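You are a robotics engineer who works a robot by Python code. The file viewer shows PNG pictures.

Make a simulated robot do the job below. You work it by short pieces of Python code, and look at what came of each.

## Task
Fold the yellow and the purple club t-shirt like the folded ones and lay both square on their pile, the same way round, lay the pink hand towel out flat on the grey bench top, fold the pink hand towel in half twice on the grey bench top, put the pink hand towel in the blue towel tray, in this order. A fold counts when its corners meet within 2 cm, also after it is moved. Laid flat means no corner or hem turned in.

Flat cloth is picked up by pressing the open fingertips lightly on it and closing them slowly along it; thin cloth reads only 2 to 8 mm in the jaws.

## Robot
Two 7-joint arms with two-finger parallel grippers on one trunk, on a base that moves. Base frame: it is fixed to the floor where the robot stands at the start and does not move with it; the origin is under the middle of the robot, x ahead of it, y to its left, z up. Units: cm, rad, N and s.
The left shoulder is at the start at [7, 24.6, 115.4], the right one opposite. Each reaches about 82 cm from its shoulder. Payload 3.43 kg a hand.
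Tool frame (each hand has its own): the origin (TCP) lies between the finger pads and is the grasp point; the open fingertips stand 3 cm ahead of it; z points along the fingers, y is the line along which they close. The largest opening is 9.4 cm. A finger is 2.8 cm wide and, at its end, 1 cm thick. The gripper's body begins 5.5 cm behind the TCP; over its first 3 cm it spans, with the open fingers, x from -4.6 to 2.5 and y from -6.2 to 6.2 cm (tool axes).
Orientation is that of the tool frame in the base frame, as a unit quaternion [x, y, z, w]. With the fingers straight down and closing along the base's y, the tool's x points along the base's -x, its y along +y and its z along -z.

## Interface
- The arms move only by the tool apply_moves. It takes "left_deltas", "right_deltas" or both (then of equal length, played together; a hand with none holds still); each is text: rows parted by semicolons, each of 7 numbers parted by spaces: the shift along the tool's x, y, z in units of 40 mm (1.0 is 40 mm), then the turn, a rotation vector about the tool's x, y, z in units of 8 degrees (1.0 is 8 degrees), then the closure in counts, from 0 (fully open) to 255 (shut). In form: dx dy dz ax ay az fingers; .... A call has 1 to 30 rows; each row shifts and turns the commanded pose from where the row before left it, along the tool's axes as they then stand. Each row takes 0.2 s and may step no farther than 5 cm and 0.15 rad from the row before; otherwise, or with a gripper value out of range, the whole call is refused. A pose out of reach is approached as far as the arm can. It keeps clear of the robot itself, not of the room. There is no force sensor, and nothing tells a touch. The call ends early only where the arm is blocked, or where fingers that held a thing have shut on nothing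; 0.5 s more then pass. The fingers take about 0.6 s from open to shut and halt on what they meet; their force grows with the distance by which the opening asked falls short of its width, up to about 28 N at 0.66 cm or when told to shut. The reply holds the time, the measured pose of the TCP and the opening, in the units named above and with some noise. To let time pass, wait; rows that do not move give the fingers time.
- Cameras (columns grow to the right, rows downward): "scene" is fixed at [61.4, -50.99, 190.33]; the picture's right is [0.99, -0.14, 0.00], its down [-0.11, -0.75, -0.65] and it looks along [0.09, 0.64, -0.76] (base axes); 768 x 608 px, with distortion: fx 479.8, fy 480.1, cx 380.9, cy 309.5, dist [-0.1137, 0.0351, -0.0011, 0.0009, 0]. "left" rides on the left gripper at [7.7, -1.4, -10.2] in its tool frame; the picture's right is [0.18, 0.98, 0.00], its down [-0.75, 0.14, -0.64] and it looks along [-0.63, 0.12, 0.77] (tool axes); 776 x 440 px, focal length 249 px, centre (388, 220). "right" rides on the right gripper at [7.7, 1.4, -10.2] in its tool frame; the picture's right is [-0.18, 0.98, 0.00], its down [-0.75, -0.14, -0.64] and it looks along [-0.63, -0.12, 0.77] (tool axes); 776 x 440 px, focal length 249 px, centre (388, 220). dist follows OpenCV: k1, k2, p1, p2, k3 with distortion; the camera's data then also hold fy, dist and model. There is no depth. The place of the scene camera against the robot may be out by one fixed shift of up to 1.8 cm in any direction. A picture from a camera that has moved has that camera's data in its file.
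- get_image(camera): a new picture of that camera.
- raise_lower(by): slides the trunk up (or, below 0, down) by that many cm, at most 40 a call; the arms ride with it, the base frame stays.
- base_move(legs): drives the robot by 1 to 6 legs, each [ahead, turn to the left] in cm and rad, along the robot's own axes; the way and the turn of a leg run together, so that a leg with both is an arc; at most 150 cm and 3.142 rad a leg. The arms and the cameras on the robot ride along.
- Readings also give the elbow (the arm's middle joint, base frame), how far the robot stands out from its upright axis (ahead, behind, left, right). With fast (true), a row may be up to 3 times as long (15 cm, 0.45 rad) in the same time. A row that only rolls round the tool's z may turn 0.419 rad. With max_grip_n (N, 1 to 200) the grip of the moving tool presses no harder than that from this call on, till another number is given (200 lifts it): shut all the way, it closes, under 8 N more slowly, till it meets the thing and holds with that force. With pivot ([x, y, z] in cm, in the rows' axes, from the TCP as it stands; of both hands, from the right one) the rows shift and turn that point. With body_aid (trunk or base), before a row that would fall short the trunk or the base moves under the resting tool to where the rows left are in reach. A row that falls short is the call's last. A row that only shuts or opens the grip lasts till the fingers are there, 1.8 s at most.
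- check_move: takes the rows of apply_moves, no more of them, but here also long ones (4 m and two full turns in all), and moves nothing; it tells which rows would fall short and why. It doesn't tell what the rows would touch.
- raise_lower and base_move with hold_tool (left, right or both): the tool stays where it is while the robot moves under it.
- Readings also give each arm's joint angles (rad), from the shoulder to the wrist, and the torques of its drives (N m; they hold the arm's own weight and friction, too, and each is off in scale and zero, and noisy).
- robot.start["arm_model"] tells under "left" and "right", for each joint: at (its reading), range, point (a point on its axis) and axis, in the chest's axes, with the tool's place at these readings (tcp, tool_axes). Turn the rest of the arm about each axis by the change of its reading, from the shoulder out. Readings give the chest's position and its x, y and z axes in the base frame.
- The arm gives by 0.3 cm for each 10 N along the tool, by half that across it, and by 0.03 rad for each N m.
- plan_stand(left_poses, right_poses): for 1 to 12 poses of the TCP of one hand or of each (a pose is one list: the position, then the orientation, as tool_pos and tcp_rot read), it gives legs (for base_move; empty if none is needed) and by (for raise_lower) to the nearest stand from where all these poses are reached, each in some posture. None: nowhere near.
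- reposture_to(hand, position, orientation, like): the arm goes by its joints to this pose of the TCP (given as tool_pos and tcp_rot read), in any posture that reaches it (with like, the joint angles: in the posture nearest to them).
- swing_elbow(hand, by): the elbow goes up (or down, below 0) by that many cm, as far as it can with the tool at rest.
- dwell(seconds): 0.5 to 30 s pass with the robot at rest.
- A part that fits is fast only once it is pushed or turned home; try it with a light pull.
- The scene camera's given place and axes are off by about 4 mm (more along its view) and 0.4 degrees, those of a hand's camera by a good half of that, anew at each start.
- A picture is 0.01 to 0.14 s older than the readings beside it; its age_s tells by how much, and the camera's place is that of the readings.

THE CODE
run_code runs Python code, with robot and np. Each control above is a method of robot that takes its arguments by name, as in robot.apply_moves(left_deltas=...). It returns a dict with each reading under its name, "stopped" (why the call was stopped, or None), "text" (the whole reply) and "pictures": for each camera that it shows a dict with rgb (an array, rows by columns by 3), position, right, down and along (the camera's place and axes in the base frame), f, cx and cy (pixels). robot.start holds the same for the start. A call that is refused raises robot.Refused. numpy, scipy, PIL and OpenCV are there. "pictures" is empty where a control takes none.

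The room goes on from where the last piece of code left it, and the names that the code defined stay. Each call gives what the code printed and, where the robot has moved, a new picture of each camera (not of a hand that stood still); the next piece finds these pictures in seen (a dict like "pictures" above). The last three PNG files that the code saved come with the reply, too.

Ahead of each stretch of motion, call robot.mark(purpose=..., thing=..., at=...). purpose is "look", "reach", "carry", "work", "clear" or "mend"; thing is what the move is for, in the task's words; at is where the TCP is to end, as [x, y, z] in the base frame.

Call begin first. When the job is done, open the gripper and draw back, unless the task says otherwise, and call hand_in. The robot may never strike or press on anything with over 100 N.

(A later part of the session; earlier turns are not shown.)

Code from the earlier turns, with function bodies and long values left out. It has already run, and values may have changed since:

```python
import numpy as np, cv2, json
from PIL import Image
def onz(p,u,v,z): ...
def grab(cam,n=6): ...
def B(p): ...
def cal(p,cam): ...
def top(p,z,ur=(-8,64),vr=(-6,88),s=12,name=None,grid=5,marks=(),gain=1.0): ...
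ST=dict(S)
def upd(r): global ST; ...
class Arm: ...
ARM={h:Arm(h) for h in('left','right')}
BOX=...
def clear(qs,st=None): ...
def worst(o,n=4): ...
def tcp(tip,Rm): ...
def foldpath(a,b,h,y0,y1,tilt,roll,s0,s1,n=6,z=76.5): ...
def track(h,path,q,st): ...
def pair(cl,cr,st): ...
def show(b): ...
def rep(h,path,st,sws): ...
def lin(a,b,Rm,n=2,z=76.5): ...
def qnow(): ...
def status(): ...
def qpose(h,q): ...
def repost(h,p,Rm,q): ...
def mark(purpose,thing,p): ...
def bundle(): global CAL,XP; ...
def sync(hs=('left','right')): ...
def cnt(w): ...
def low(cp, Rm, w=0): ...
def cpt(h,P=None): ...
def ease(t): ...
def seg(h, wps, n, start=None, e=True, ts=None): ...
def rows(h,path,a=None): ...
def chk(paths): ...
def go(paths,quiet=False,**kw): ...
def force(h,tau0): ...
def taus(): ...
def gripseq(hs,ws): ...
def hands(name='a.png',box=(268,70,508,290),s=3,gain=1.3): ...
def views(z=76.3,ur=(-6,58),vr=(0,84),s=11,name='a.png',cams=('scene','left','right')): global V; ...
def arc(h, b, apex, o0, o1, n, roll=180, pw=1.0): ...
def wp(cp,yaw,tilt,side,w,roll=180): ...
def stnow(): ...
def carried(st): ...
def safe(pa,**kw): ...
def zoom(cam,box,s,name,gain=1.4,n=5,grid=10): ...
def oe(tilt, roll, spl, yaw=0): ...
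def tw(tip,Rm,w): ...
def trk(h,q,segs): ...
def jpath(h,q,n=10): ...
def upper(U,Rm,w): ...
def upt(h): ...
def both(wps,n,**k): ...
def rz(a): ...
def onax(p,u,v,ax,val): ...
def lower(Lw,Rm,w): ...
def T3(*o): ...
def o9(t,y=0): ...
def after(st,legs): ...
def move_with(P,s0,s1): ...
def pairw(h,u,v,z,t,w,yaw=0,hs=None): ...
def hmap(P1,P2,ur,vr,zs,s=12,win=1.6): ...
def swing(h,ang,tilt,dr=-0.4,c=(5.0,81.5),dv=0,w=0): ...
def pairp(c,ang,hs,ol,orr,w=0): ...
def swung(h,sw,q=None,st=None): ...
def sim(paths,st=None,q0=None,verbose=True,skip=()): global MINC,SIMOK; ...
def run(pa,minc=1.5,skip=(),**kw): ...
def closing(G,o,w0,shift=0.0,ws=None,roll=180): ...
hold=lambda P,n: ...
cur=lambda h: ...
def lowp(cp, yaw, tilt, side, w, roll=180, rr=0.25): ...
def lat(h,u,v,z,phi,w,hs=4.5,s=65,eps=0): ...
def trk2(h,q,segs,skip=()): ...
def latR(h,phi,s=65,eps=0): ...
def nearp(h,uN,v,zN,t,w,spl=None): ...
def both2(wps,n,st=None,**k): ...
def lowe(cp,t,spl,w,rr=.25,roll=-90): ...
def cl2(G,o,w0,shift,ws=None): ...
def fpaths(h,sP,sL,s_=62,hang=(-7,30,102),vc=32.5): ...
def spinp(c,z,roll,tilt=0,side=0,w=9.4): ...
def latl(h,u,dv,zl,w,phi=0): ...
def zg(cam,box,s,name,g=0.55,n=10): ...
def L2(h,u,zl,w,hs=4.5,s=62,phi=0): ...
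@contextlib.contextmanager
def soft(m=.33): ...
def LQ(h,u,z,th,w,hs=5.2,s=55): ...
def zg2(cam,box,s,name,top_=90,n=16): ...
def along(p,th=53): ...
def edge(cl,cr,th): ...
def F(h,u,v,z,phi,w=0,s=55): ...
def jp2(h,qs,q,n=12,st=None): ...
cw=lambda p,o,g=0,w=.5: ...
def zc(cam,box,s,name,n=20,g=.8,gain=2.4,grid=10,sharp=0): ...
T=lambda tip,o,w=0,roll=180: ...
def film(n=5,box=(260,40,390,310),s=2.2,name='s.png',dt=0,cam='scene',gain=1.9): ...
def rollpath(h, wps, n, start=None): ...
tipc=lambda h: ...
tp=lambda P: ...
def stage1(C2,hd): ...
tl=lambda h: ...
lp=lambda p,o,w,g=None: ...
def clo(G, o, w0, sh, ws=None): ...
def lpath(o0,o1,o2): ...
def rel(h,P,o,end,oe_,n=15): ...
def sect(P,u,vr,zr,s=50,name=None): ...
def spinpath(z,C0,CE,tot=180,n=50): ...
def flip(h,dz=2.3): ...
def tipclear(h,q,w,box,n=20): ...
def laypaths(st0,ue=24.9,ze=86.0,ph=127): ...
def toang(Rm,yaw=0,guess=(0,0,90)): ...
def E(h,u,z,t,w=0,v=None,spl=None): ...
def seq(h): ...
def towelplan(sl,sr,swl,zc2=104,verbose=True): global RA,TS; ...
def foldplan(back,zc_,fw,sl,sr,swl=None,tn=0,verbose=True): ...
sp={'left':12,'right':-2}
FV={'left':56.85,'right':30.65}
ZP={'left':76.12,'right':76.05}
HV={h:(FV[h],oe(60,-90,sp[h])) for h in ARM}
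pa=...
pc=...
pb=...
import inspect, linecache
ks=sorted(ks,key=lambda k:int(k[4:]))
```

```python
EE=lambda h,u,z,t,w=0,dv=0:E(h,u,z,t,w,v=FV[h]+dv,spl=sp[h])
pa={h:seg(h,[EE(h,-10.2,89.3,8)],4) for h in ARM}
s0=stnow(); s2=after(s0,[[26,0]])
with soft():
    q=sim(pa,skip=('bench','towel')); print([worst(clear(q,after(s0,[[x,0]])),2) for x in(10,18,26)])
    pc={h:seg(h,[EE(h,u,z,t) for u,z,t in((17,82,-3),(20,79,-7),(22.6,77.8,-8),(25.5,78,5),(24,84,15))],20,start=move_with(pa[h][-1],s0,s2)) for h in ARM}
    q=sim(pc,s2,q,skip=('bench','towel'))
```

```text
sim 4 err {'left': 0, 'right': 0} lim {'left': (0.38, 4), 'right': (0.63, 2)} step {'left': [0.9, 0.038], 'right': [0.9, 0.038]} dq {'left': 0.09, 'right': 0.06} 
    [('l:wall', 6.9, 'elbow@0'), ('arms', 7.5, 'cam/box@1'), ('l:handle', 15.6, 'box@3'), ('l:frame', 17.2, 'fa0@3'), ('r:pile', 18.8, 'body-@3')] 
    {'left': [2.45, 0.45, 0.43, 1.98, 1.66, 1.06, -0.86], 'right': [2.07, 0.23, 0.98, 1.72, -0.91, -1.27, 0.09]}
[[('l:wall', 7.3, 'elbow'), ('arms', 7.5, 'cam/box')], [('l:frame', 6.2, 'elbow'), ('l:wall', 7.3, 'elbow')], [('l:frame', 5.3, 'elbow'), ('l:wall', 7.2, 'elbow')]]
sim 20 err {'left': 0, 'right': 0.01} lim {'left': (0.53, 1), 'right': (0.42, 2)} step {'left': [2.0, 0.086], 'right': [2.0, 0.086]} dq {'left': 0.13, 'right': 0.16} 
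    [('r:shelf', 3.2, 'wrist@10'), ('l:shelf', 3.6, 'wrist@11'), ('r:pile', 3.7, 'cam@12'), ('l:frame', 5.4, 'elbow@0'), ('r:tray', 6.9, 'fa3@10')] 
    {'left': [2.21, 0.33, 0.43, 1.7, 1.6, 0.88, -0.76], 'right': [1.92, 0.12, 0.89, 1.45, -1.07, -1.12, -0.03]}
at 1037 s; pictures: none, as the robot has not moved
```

```python
mark('work','pink hand towel',[20,30.7,82])
if run(pa,skip=('bench','towel'),quiet=True):
    upd(robot.base_move(legs=[[26,0]])); upd(robot.dwell(seconds=0.5)); sync(); status()
    VS=cal(grab('scene',4),'scene'); top(VS,76.2,(-12,32),(18,66),19,'a.png',gain=1.4)
    hands('b.png',box=(0,0,776,440),s=1)
```

```text
sim 4 err {'left': 0, 'right': 0} lim {'left': (0.38, 4), 'right': (0.63, 2)} step {'left': [0.9, 0.038], 'right': [0.9, 0.038]} dq {'left': 0.09, 'right': 0.06} 
    [('l:wall', 6.9, 'elbow@0'), ('arms', 7.5, 'cam/box@1'), ('l:handle', 15.6, 'box@3'), ('l:frame', 17.2, 'fa0@3'), ('r:pile', 18.8, 'body-@3')] 
    {'left': [2.45, 0.45, 0.43, 1.98, 1.66, 1.06, -0.86], 'right': [2.07, 0.23, 0.98, 1.72, -0.91, -1.27, 0.09]}
t 1041.1 stopped None chest [-32.6  32.7 113. ] 0.4
  left tip [16.25 57.1  89.27] z [ 0.13  0.21 -0.97] grip 0.29 q [ 2.45  0.45  0.44  1.98  1.65  1.06 -0.86] sw 2.57 elb [ -7.  69. 132.]
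  right tip [16.33 30.99 89.32] z [ 0.14 -0.03 -0.99] grip 0.29 q [ 2.08  0.23  0.98  1.72 -0.9  -1.27  0.08] sw 2.39 elb [  1.   4. 125.]
   [('l:frame', 5.1, 'elbow'), ('l:wall', 7.0, 'elbow'), ('arms', 7.4, 'cam/box'), ('r:shelf', 9.9, 'body-'), ('l:shelf', 10.0, 'body-')]
at 1041 s; pictures: scene, right, left, a.png, b.png
```

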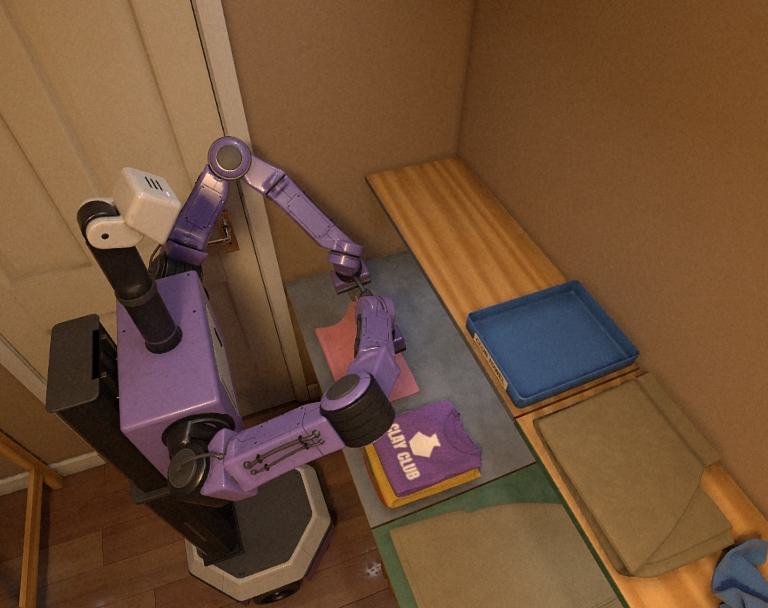

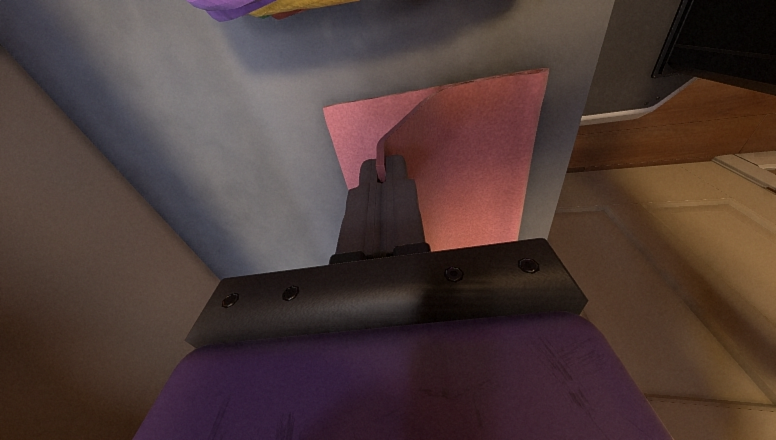

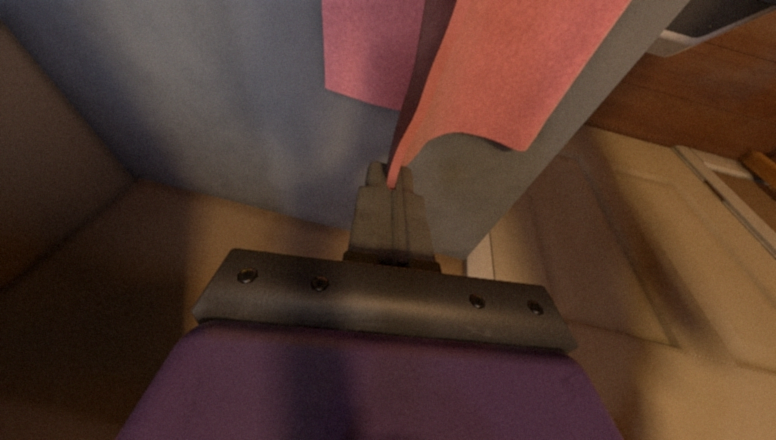

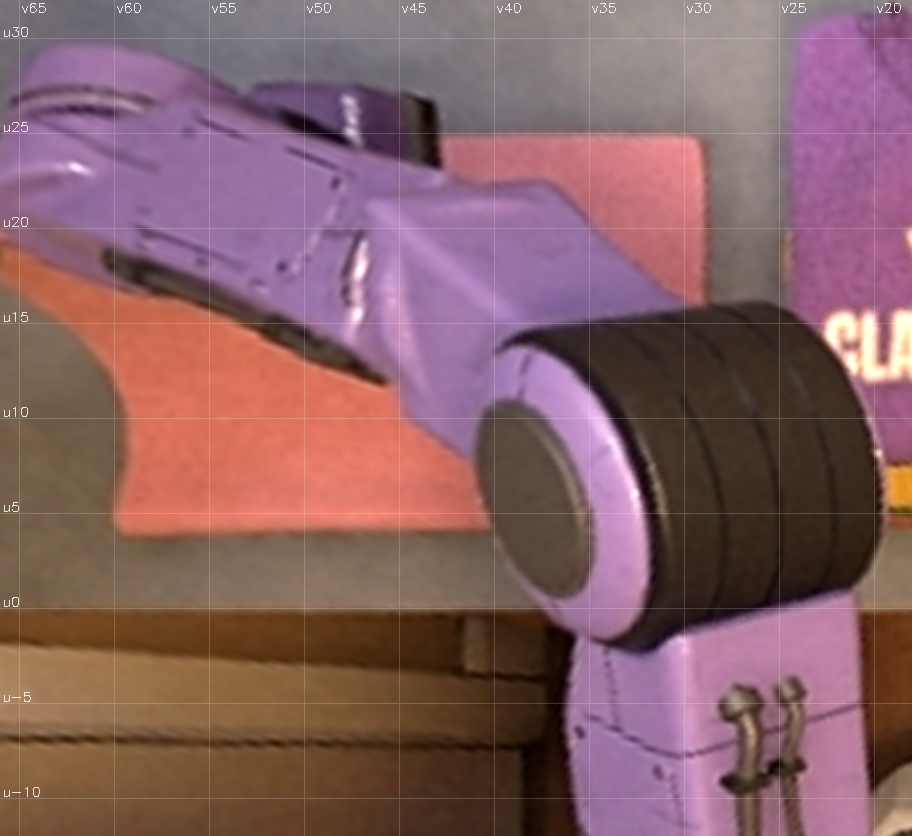

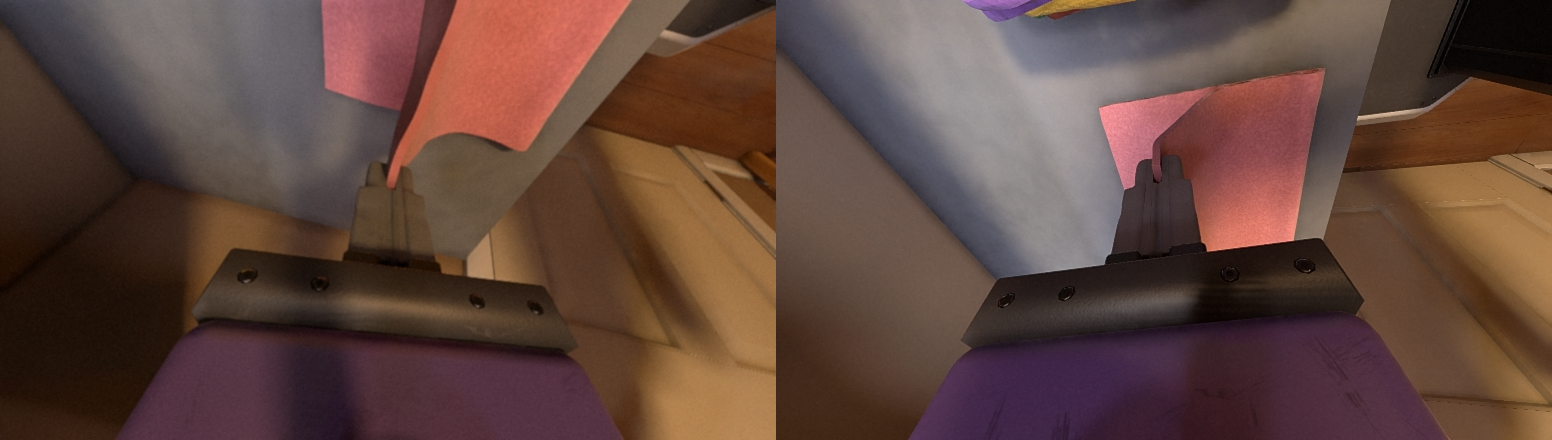

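```python
PL=zc('left',(300,60,560,210),4,'a.png',n=8,gain=1.5)
PR=zc('right',(300,50,570,200),4,'b.png',n=8,gain=1.6)
Image.fromarray(np.hstack([top(PL,76.2,(0,30),(50,64),30,grid=2),top(PR,76.2,(0,30),(24,38),30,grid=2)])).save('c.png')
print(B(PL['position']),B(PR['position']))
```

```text
[ 16.0165396   46.65062578 100.68306237] [ 13.08416688  23.71688043 102.49731654]
at 1041 s; pictures: a.png, b.png, c.png
```

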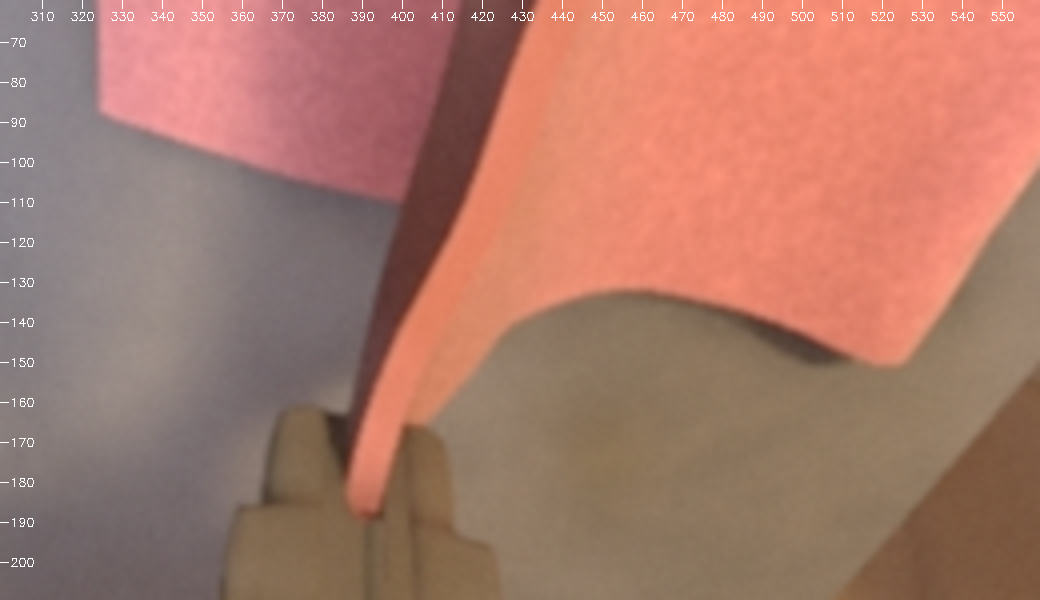

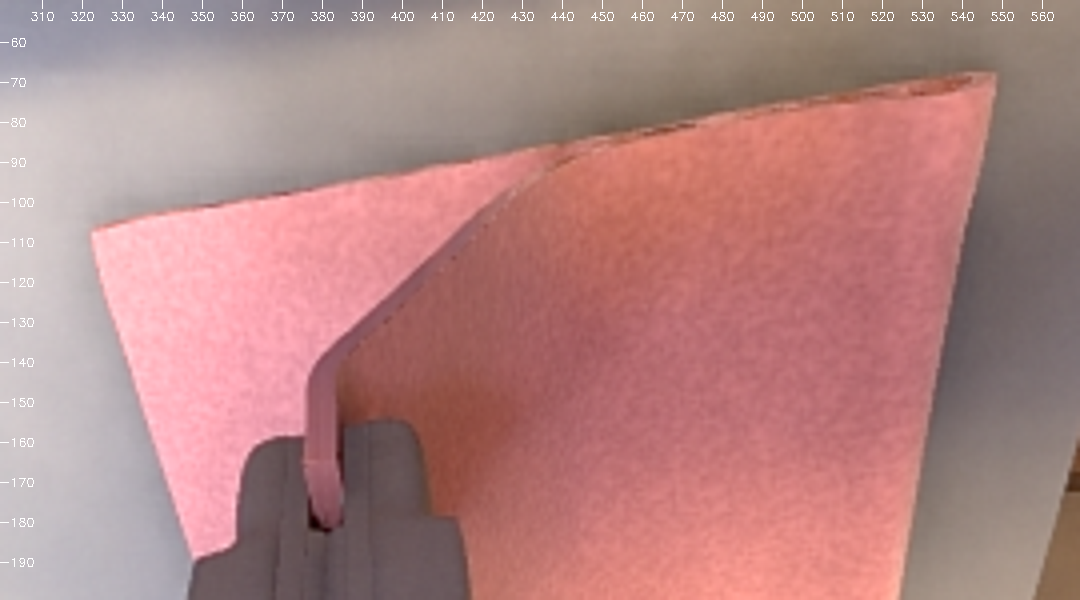

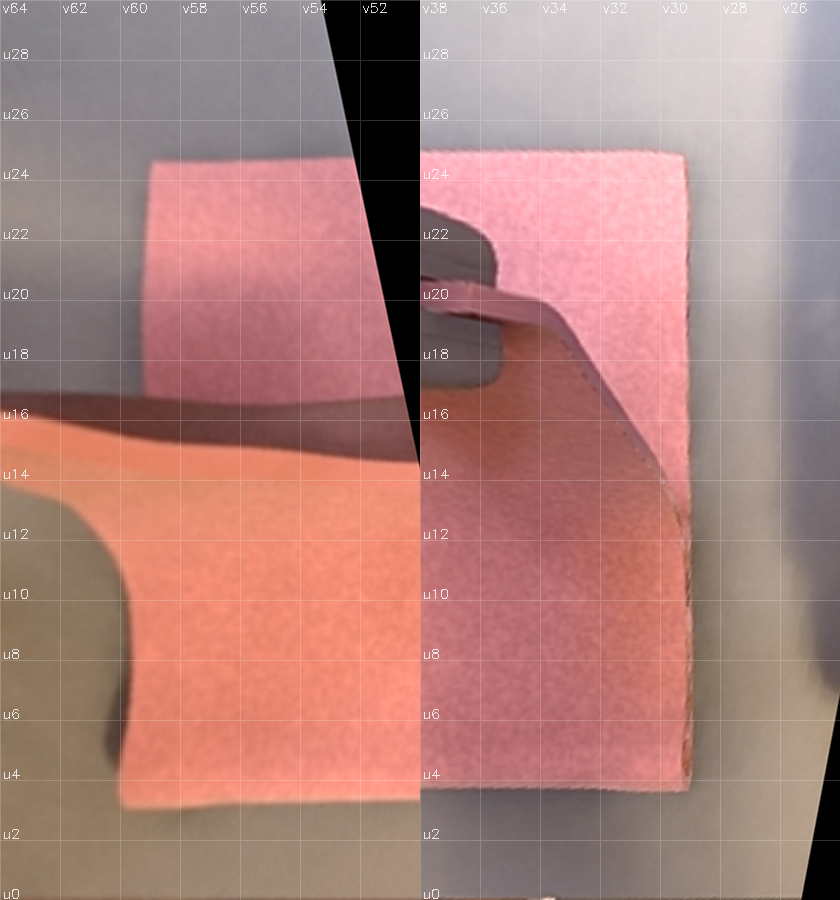

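```python
pr=[(548,68),(540,71),(520,74),(490,78),(460,84),(445,88),(432,96),(415,110),(398,125),(380,141),(380,165)]
Pr=np.array([onax(PR,x,y,1,28.95) for x,y in pr]); print(Pr.round(1)); print(np.linalg.norm(np.diff(Pr,axis=0),axis=1).sum())
pl=[(526,150),(516,150),(500,143),(480,136),(455,132),(440,135),(427,141),(418,152),(406,165)]
Pl=np.array([onax(PL,x,y,1,59.1) for x,y in pl]); print(Pl.round(1)); print(np.linalg.norm(np.diff(Pl,axis=0),axis=1).sum())
print(B(onz(PR,323,107,76.2)).round(2),B(onz(PL,325,88,76.2)).round(2))
```

```text
[[ 3.9 29.  76.8]
 [ 4.7 29.  77.4]
 [ 6.2 29.  77.3]
 [ 8.5 29.  76.9]
 [11.1 29.  77.3]
 [12.4 29.  77.8]
 [13.5 29.  79.9]
 [14.7 29.  83.2]
 [15.7 29.  86. ]
 [16.5 29.  88.5]
 [16.  29.  91.6]]
23.444359817275828
[[ 3.7 59.1 77.5]
 [ 4.8 59.1 78. ]
 [ 6.4 59.1 77.5]
 [ 8.5 59.1 77.2]
 [11.1 59.1 77.7]
 [12.5 59.1 78.9]
 [13.7 59.1 80.5]
 [14.3 59.1 82.5]
 [15.1 59.1 84.6]]
15.78340599633302
[24.71 29.19 76.2 ] [24.56 58.97 76.2 ]
at 1041 s; pictures: none, as the robot has not moved
```

```python
FV={'left':57.05,'right':31.05}
pa={h:seg(h,[EE(h,11,91.8,5),EE(h,7.2,93,2)],9) for h in ARM}
pb={h:seg(h,[EE(h,11,88.5,-3),EE(h,16,83.8,-6)],11,start=pa[h][-1]) for h in ARM}
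with soft(): sim({h:pa[h]+pb[h] for h in ARM},skip=('bench','towel'))
if SIMOK and MINC>3:
    mark('mend','pink hand towel',[16,31,86.8])
    run({h:pa[h]+pb[h] for h in ARM},minc=3,skip=('bench','towel'))
    PL=zc('left',(240,20,640,220),2.6,'a.png',n=6,gain=1.5)
    PR=zc('right',(240,20,680,220),2.6,'b.png',n=6,gain=1.6)
    Image.fromarray(np.hstack([top(PL,76.2,(0,30),(50,64),30,grid=2),top(PR,76.2,(0,30),(24,38),30,grid=2)])).save('c.png')
```

```text
sim 20 err {'left': 0.01, 'right': 0.01} lim {'left': (0.27, 4), 'right': (0.55, 4)} step {'left': [1.6, 0.021], 'right': [1.6, 0.021]} dq {'left': 0.06, 'right': 0.06} 
    [('l:frame', 2.8, 'elbow@8'), ('l:wall', 4.6, 'elbow@8'), ('r:shelf', 5.4, 'wrist@19'), ('l:shelf', 5.5, 'wrist@19'), ('arms', 7.3, 'cam/box@6')] 
    {'left': [2.21, 0.39, 0.47, 1.74, 1.8, 1.2, -1.13], 'right': [1.87, 0.17, 0.98, 1.47, -0.7, -1.39, -0.09]}
at 1041 s; pictures: none, as the robot has not moved
```

```python
for tl in(-10,-15,-20):
    pa={h:seg(h,[EE(h,11,91.6,(8+tl)/2),EE(h,7.4,92.8,tl)],9) for h in ARM}
    pb={h:seg(h,[EE(h,11,88.5,tl*.7),EE(h,16,83.8,-7)],11,start=pa[h][-1]) for h in ARM}
    with soft(): sim({h:pa[h]+pb[h] for h in ARM},skip=('bench','towel'))
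print(ARM['left'].lo.round(2),ARM['left'].hi.round(2),ARM['right'].lo.round(2),ARM['right'].hi.round(2))
```

```text
sim 20 err {'left': 0.01, 'right': 0.01} lim {'left': (0.4, 1), 'right': (0.57, 2)} step {'left': [1.5, 0.052], 'right': [1.5, 0.052]} dq {'left': 0.05, 'right': 0.06} 
    [('l:frame', 3.8, 'elbow@8'), ('r:shelf', 5.0, 'wrist@19'), ('l:shelf', 5.2, 'wrist@19'), ('l:wall', 5.7, 'elbow@8'), ('arms', 7.3, 'cam/box@8')] 
    {'left': [2.2, 0.39, 0.47, 1.72, 1.81, 1.22, -1.16], 'right': [1.86, 0.17, 0.98, 1.46, -0.68, -1.41, -0.1]}
sim 20 err {'left': 0.01, 'right': 0.01} lim {'left': (0.44, 1), 'right': (0.57, 2)} step {'left': [1.5, 0.066], 'right': [1.5, 0.066]} dq {'left': 0.07, 'right': 0.08} 
    [('l:frame', 4.3, 'elbow@4'), ('r:shelf', 5.0, 'wrist@19'), ('l:shelf', 5.2, 'wrist@19'), ('l:wall', 6.2, 'elbow@4'), ('arms', 7.3, 'cam/box@4')] 
    {'left': [2.2, 0.39, 0.47, 1.72, 1.81, 1.22, -1.16], 'right': [1.87, 0.17, 0.98, 1.46, -0.68, -1.4, -0.1]}
sim 20 err {'left': 0.01, 'right': 0.01} lim {'left': (0.47, 1), 'right': (0.57, 2)} step {'left': [1.4, 0.079], 'right': [1.4, 0.08]} dq {'left': 0.08, 'right': 0.09} 
    [('l:frame', 4.6, 'elbow@4'), ('r:shelf', 5.0, 'wrist@19'), ('l:shelf', 5.2, 'wrist@19'), ('l:wall', 6.5, 'elbow@4'), ('arms', 7.3, 'cam/box@10')] 
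    {'left': [2.2, 0.38, 0.47, 1.72, 1.82, 1.22, -1.16], 'right': [1.87, 0.17, 0.98, 1.46, -0.68, -1.4, -0.11]}
[-1.15 -0.4  -2.57  0.03 -2.86 -2.86 -3.  ] [2.97 2.57 2.57 2.51 2.86 2.86 3.  ] [-1.15 -0.4  -2.57  0.03 -2.86 -2.86 -3.  ] [2.97 2.57 2.57 2.51 2.86 2.86 3.  ]
at 1041 s; pictures: none, as the robot has not moved
```

```python
tl=-17
pa={h:seg(h,[EE(h,11.3,91.4,(8+tl)/2-1),EE(h,7.4,92.8,tl)],9) for h in ARM}
pb={h:seg(h,[EE(h,11,88.5,tl*.7),EE(h,16,83.8,-7)],11,start=pa[h][-1]) for h in ARM}
mark('mend','pink hand towel',[16,31,86.8])
if run({h:pa[h]+pb[h] for h in ARM},minc=3,skip=('bench','towel')):
    PL=zc('left',(240,20,640,220),2.6,'a.png',n=6,gain=1.5)
    PR=zc('right',(240,20,680,220),2.6,'b.png',n=6,gain=1.6)
    Image.fromarray(np.hstack([top(PL,76.2,(0,30),(50,64),30,grid=2),top(PR,76.2,(0,30),(24,38),30,grid=2)])).save('c.png')
```

```text
sim 20 err {'left': 0.01, 'right': 0.01} lim {'left': (0.46, 1), 'right': (0.57, 2)} step {'left': [1.4, 0.064], 'right': [1.4, 0.064]} dq {'left': 0.07, 'right': 0.08} 
    [('l:frame', 4.6, 'elbow@4'), ('r:shelf', 5.0, 'wrist@19'), ('l:shelf', 5.2, 'wrist@19'), ('l:wall', 6.5, 'elbow@4'), ('arms', 7.3, 'cam/box@4')] 
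    {'left': [2.2, 0.39, 0.47, 1.72, 1.81, 1.22, -1.16], 'right': [1.87, 0.17, 0.98, 1.46, -0.68, -1.4, -0.1]}
err {'left': ([-0.02, 0.0, 0.02], 0.002), 'right': ([0.03, 0.04, -0.01], 0.001)}
t 1045.7 stopped None chest [-32.6  32.7 113. ] 0.4
  left tip [15.99 57.05 83.82] z [-0.12  0.21 -0.97] grip 0.29 q [ 2.2   0.39  0.48  1.72  1.81  1.22 -1.16] sw 2.56 elb [ -2.  67. 127.]
  right tip [16.03 31.09 83.79] z [-0.12 -0.04 -0.99] grip 0.29 q [ 1.87  0.16  0.97  1.45 -0.67 -1.4  -0.11] sw 2.31 elb [  3.   6. 120.]
   [('r:shelf', 5.0, 'wrist'), ('l:shelf', 5.2, 'wrist'), ('r:towel', 6.3, 'wrist'), ('l:towel', 6.5, 'wrist'), ('l:frame', 6.9, 'elbow')]
at 1046 s; pictures: scene, right, left, a.png, b.png, c.png
```

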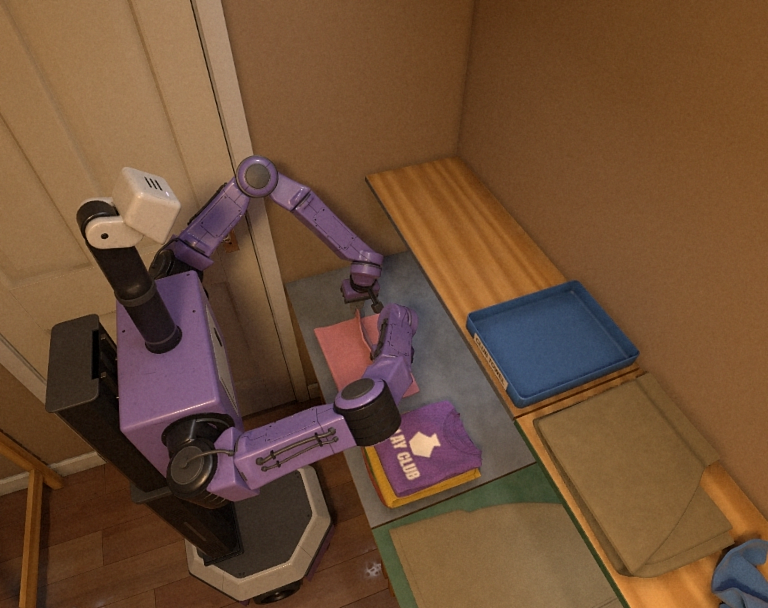

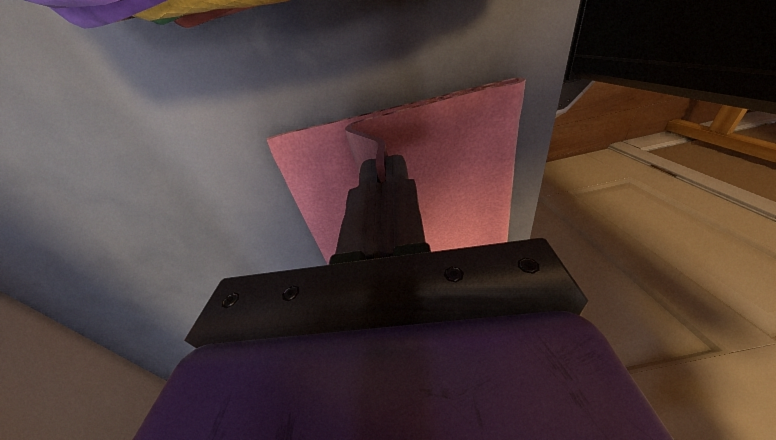

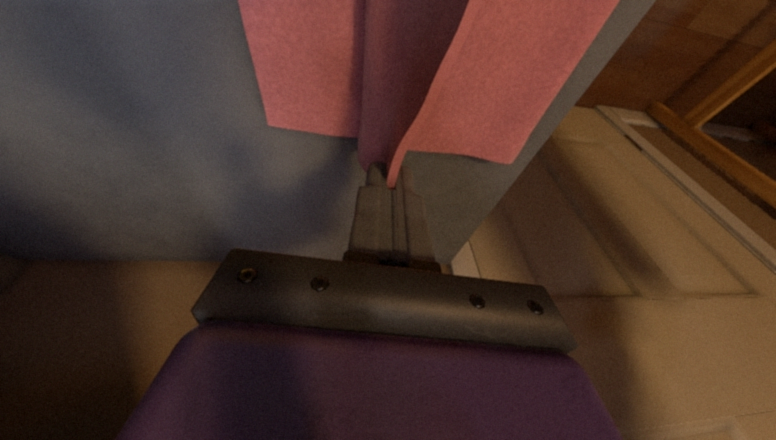

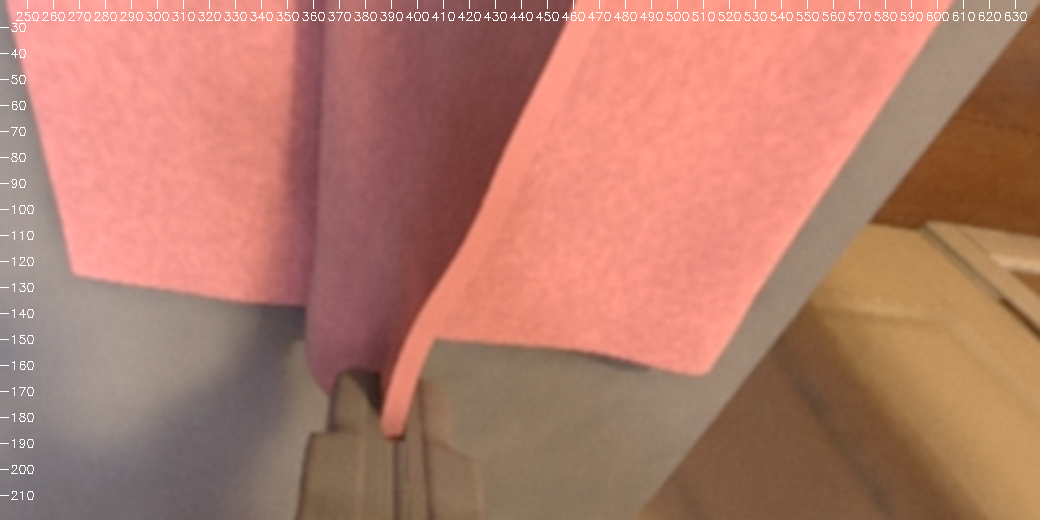

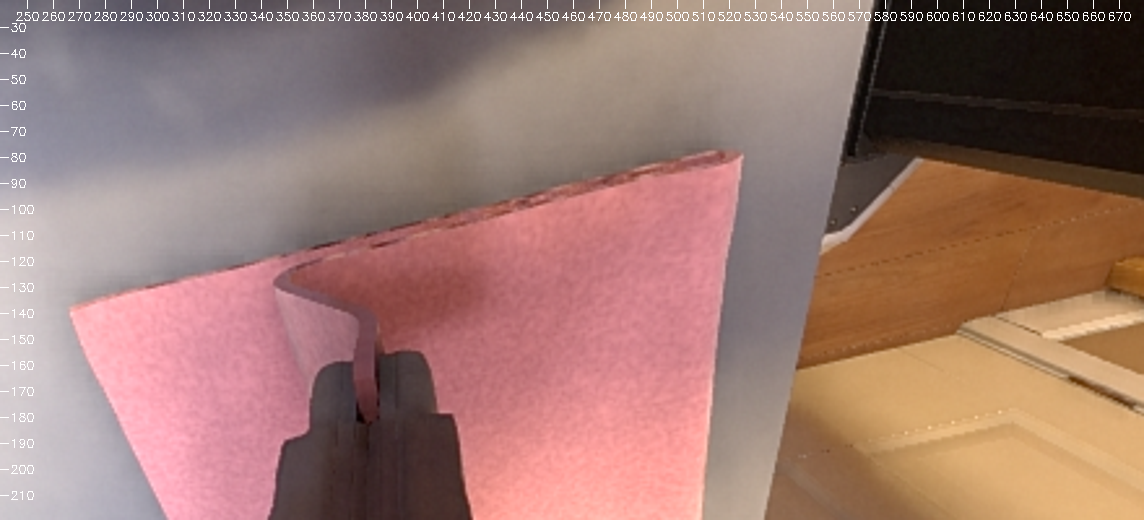

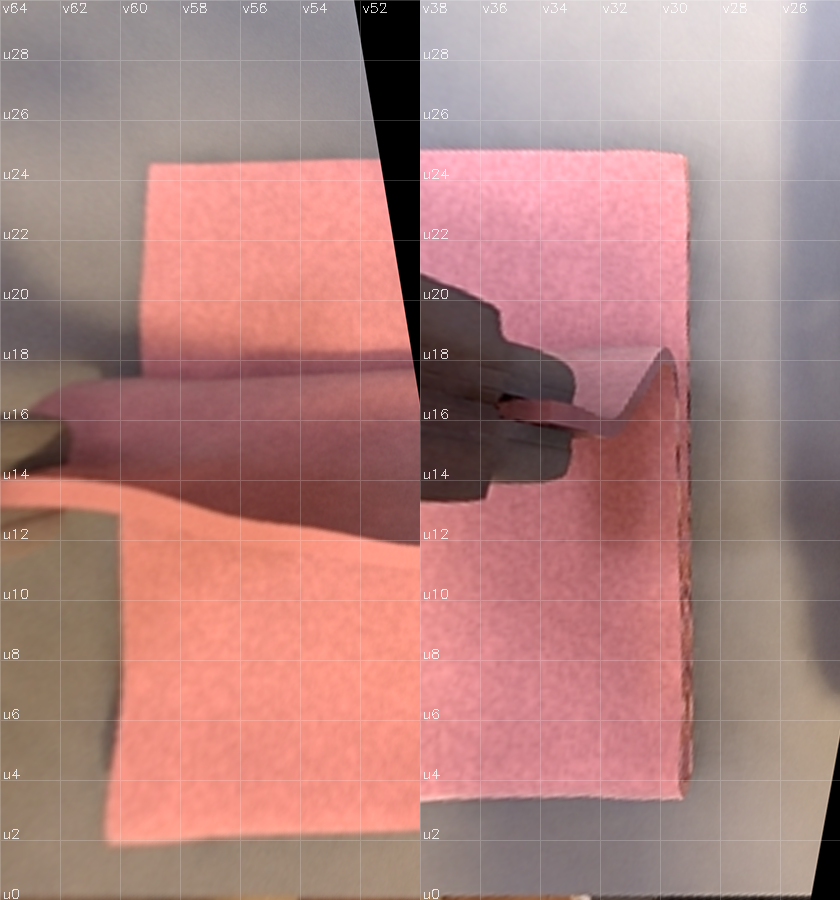

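```python
pr=[(524,80),(516,82),(490,88),(450,98),(410,108),(380,114),(360,120),(349,128),(356,135),(378,143),(381,165)]
Pr=np.array([onax(PR,x,y,1,29.05) for x,y in pr]); print(Pr.round(1)); print(np.linalg.norm(np.diff(Pr,axis=0),axis=1).sum())
pl=[(511,163),(495,161),(465,155),(410,150)]
Pl=np.array([onax(PL,x,y,1,59.1) for x,y in pl]); print(Pl.round(1))
VS=zc('scene',(300,300,440,420),7,'a.png',n=10,gain=1.5)
top(VS,77.2,(-2,28),(24,64),24,'b.png',grid=2)
```

```text
[[ 4.1 29.  77.2]
 [ 4.7 29.  77.2]
 [ 6.7 29.  77.2]
 [ 9.9 29.  77.4]
 [13.1 29.  77.6]
 [15.4 29.  77.3]
 [17.  29.  77.7]
 [17.8 29.  79. ]
 [17.3 29.  80.9]
 [16.1 29.  83.3]
 [16.2 29.  86.3]]
22.197181423400355
[[ 3.5 59.1 77.9]
 [ 5.1 59.1 77.9]
 [ 7.9 59.1 77.4]
 [13.  59.1 77.5]]
at 1046 s; pictures: a.png, b.png
```

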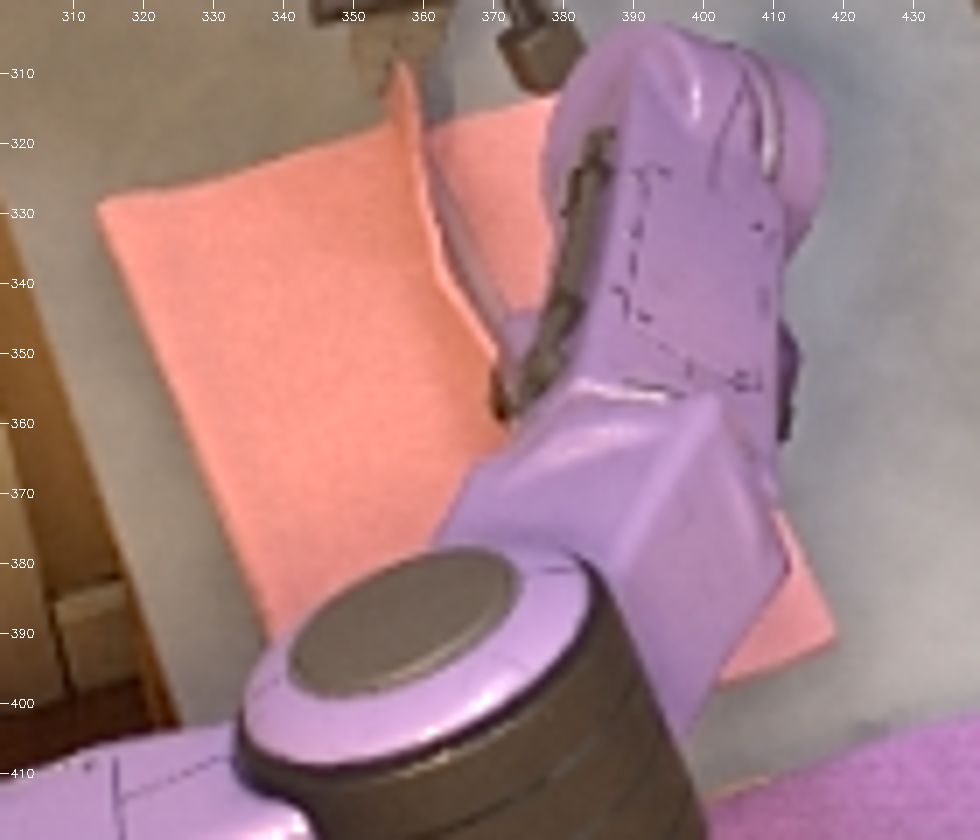

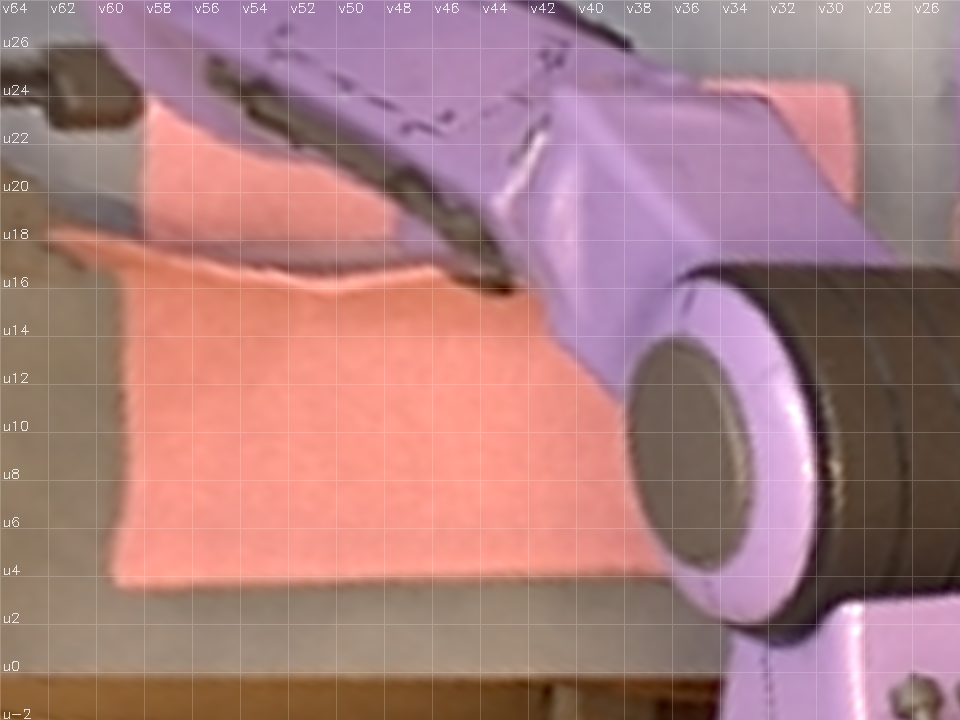

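```python
for tl in(-27,-33,-40):
    pa={h:seg(h,[EE(h,11,90.5,-15),EE(h,5,95,tl+6),EE(h,1.8,96,tl)],13) for h in ARM}
    pb={h:seg(h,[EE(h,2.3,93,tl),EE(h,6,89.5,tl+8),EE(h,11,85.3,-14),EE(h,17,81.6,-7)],16,start=pa[h][-1]) for h in ARM}
    with soft():
        q=sim(pa,skip=('bench','towel')); sim(pb,q0=q,skip=('bench','towel'))
```

```text
sim 13 err {'left': 0.01, 'right': 0.01} lim {'left': (0.37, 1), 'right': (0.57, 2)} step {'left': [2.1, 0.039], 'right': [2.1, 0.039]} dq {'left': 0.05, 'right': 0.05} 
    [('l:frame', 4.0, 'elbow@12'), ('r:shelf', 5.0, 'wrist@0'), ('l:shelf', 5.1, 'wrist@0'), ('l:wall', 5.9, 'elbow@12'), ('arms', 7.3, 'cam/box@9')] 
    {'left': [2.59, 0.5, 0.45, 2.05, 1.95, 1.69, -1.44], 'right': [2.11, 0.3, 1.09, 1.77, -0.14, -1.69, 0.08]}
sim 16 err {'left': 0.01, 'right': 0.01} lim {'left': (0.4, 1), 'right': (0.54, 2)} step {'left': [1.8, 0.041], 'right': [1.8, 0.041]} dq {'left': 0.05, 'right': 0.05} 
    [('l:frame', 4.1, 'elbow@0'), ('r:shelf', 4.7, 'wrist@15'), ('l:shelf', 5.0, 'wrist@15'), ('l:wall', 6.0, 'elbow@0'), ('arms', 7.3, 'cam/box@13')] 
    {'left': [2.13, 0.37, 0.48, 1.65, 1.81, 1.19, -1.16], 'right': [1.82, 0.14, 0.96, 1.39, -0.69, -1.38, -0.15]}
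sim 13 err {'left': 0.01, 'right': 0.01} lim {'left': (0.44, 1), 'right': (0.57, 2)} step {'left': [1.8, 0.053], 'right': [1.8, 0.053]} dq {'left': 0.07, 'right': 0.08} 
    [('r:shelf', 5.0, 'wrist@0'), ('l:frame', 5.1, 'elbow@12'), ('l:shelf', 5.2, 'wrist@0'), ('l:wall', 7.0, 'elbow@12'), ('arms', 7.3, 'cam/box@11')] 
    {'left': [2.53, 0.46, 0.44, 1.97, 1.97, 1.79, -1.54], 'right': [2.06, 0.27, 1.08, 1.7, -0.04, -1.78, 0.07]}
sim 16 err {'left': 0.01, 'right': 0.01} lim {'left': (0.46, 1), 'right': (0.54, 2)} step {'left': [1.5, 0.049], 'right': [1.5, 0.049]} dq {'left': 0.06, 'right': 0.06} 
    [('r:shelf', 4.7, 'wrist@15'), ('l:shelf', 5.0, 'wrist@15'), ('l:frame', 5.1, 'elbow@0'), ('l:wall', 7.0, 'elbow@0'), ('arms', 7.3, 'cam/box@9')] 
    {'left': [2.13, 0.37, 0.48, 1.65, 1.81, 1.19, -1.16], 'right': [1.82, 0.14, 0.96, 1.39, -0.69, -1.38, -0.15]}
sim 13 err {'left': 0.01, 'right': 0.01} lim {'left': (0.51, 1), 'right': (0.57, 2)} step {'left': [1.8, 0.077], 'right': [1.8, 0.077]} dq {'left': 0.09, 'right': 0.1} 
    [('r:shelf', 5.1, 'wrist@0'), ('l:shelf', 5.2, 'wrist@0'), ('l:frame', 5.8, 'elbow@4'), ('arms', 7.3, 'cam/box@11'), ('l:wall', 7.7, 'elbow@4')] 
    {'left': [2.46, 0.41, 0.43, 1.88, 1.98, 1.91, -1.67], 'right': [2.01, 0.25, 1.06, 1.61, 0.09, -1.89, 0.07]}
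sim 16 err {'left': 0.01, 'right': 0} lim {'left': (0.53, 1), 'right': (0.54, 2)} step {'left': [1.5, 0.072], 'right': [1.5, 0.072]} dq {'left': 0.08, 'right': 0.09} 
    [('r:shelf', 4.7, 'wrist@15'), ('l:shelf', 5.0, 'wrist@15'), ('l:frame', 6.2, 'elbow@9'), ('arms', 7.3, 'cam/box@14'), ('r:pile', 7.5, 'cam@15')] 
    {'left': [2.13, 0.36, 0.47, 1.65, 1.82, 1.19, -1.16], 'right': [1.82, 0.14, 0.95, 1.39, -0.69, -1.37, -0.15]}
at 1046 s; pictures: none, as the robot has not moved
```

```python
tl=-33
pa={h:seg(h,[EE(h,11,90.5,-15),EE(h,5,95,tl+6),EE(h,1.8,96,tl)],13) for h in ARM}
pb={h:seg(h,[EE(h,2.3,93,tl),EE(h,6,89.5,tl+8),EE(h,11,85.3,-14),EE(h,17,81.6,-7)],16,start=pa[h][-1]) for h in ARM}
mark('mend','pink hand towel',[17,31,84.6])
if run(pa,minc=3,skip=('bench','towel'),quiet=True):
    PR=zc('right',(200,0,680,240),2.2,'a.png',n=3,gain=1.6)
    if run(pb,minc=3,skip=('bench','towel')):
        PR=zc('right',(240,20,680,220),2.6,'b.png',n=6,gain=1.6); PL=cal(grab('left',6),'left')
        Image.fromarray(np.hstack([top(PL,77,(-2,28),(50,64),30,grid=2,gain=1.5),top(PR,77,(-2,28),(24,38),30,grid=2)])).save('c.png')
```

```text
sim 13 err {'left': 0.01, 'right': 0.01} lim {'left': (0.44, 1), 'right': (0.57, 2)} step {'left': [1.8, 0.053], 'right': [1.8, 0.053]} dq {'left': 0.07, 'right': 0.08} 
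    [('r:shelf', 5.0, 'wrist@0'), ('l:frame', 5.1, 'elbow@12'), ('l:shelf', 5.2, 'wrist@0'), ('l:wall', 7.0, 'elbow@12'), ('arms', 7.3, 'cam/box@11')] 
    {'left': [2.53, 0.46, 0.44, 1.97, 1.97, 1.79, -1.54], 'right': [2.06, 0.27, 1.08, 1.7, -0.04, -1.78, 0.07]}
sim 16 err {'left': 0.01, 'right': 0.01} lim {'left': (0.46, 1), 'right': (0.54, 2)} step {'left': [1.5, 0.049], 'right': [1.5, 0.049]} dq {'left': 0.06, 'right': 0.06} 
    [('r:shelf', 4.7, 'wrist@15'), ('l:frame', 4.9, 'elbow@0'), ('l:shelf', 5.0, 'wrist@15'), ('l:wall', 6.8, 'elbow@0'), ('arms', 7.3, 'cam/box@0')] 
    {'left': [2.12, 0.37, 0.48, 1.65, 1.8, 1.2, -1.16], 'right': [1.82, 0.14, 0.96, 1.39, -0.69, -1.38, -0.15]}
err {'left': ([-0.03, -0.05, 0.01], 0.004), 'right': ([-0.06, 0.05, -0.05], 0.005)}
t 1054.1 stopped None chest [-32.6  32.7 113. ] 0.4
  left tip [16.97 57.   81.61] z [-0.12  0.21 -0.97] grip 0.29 q [ 2.13  0.37  0.48  1.66  1.81  1.19 -1.15] sw 2.57 elb [ -1.  67. 125.]
  right tip [16.93 31.09 81.56] z [-0.13 -0.04 -0.99] grip 0.29 q [ 1.82  0.13  0.96  1.39 -0.69 -1.38 -0.15] sw 2.3 elb [  3.   7. 118.]
   [('r:shelf', 4.8, 'wrist'), ('l:shelf', 5.0, 'wrist'), ('r:towel', 6.3, 'wrist'), ('l:towel', 6.6, 'wrist'), ('arms', 7.2, 'cam/box')]
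at 1054 s; pictures: scene, right, left, a.png, b.png, c.png
```

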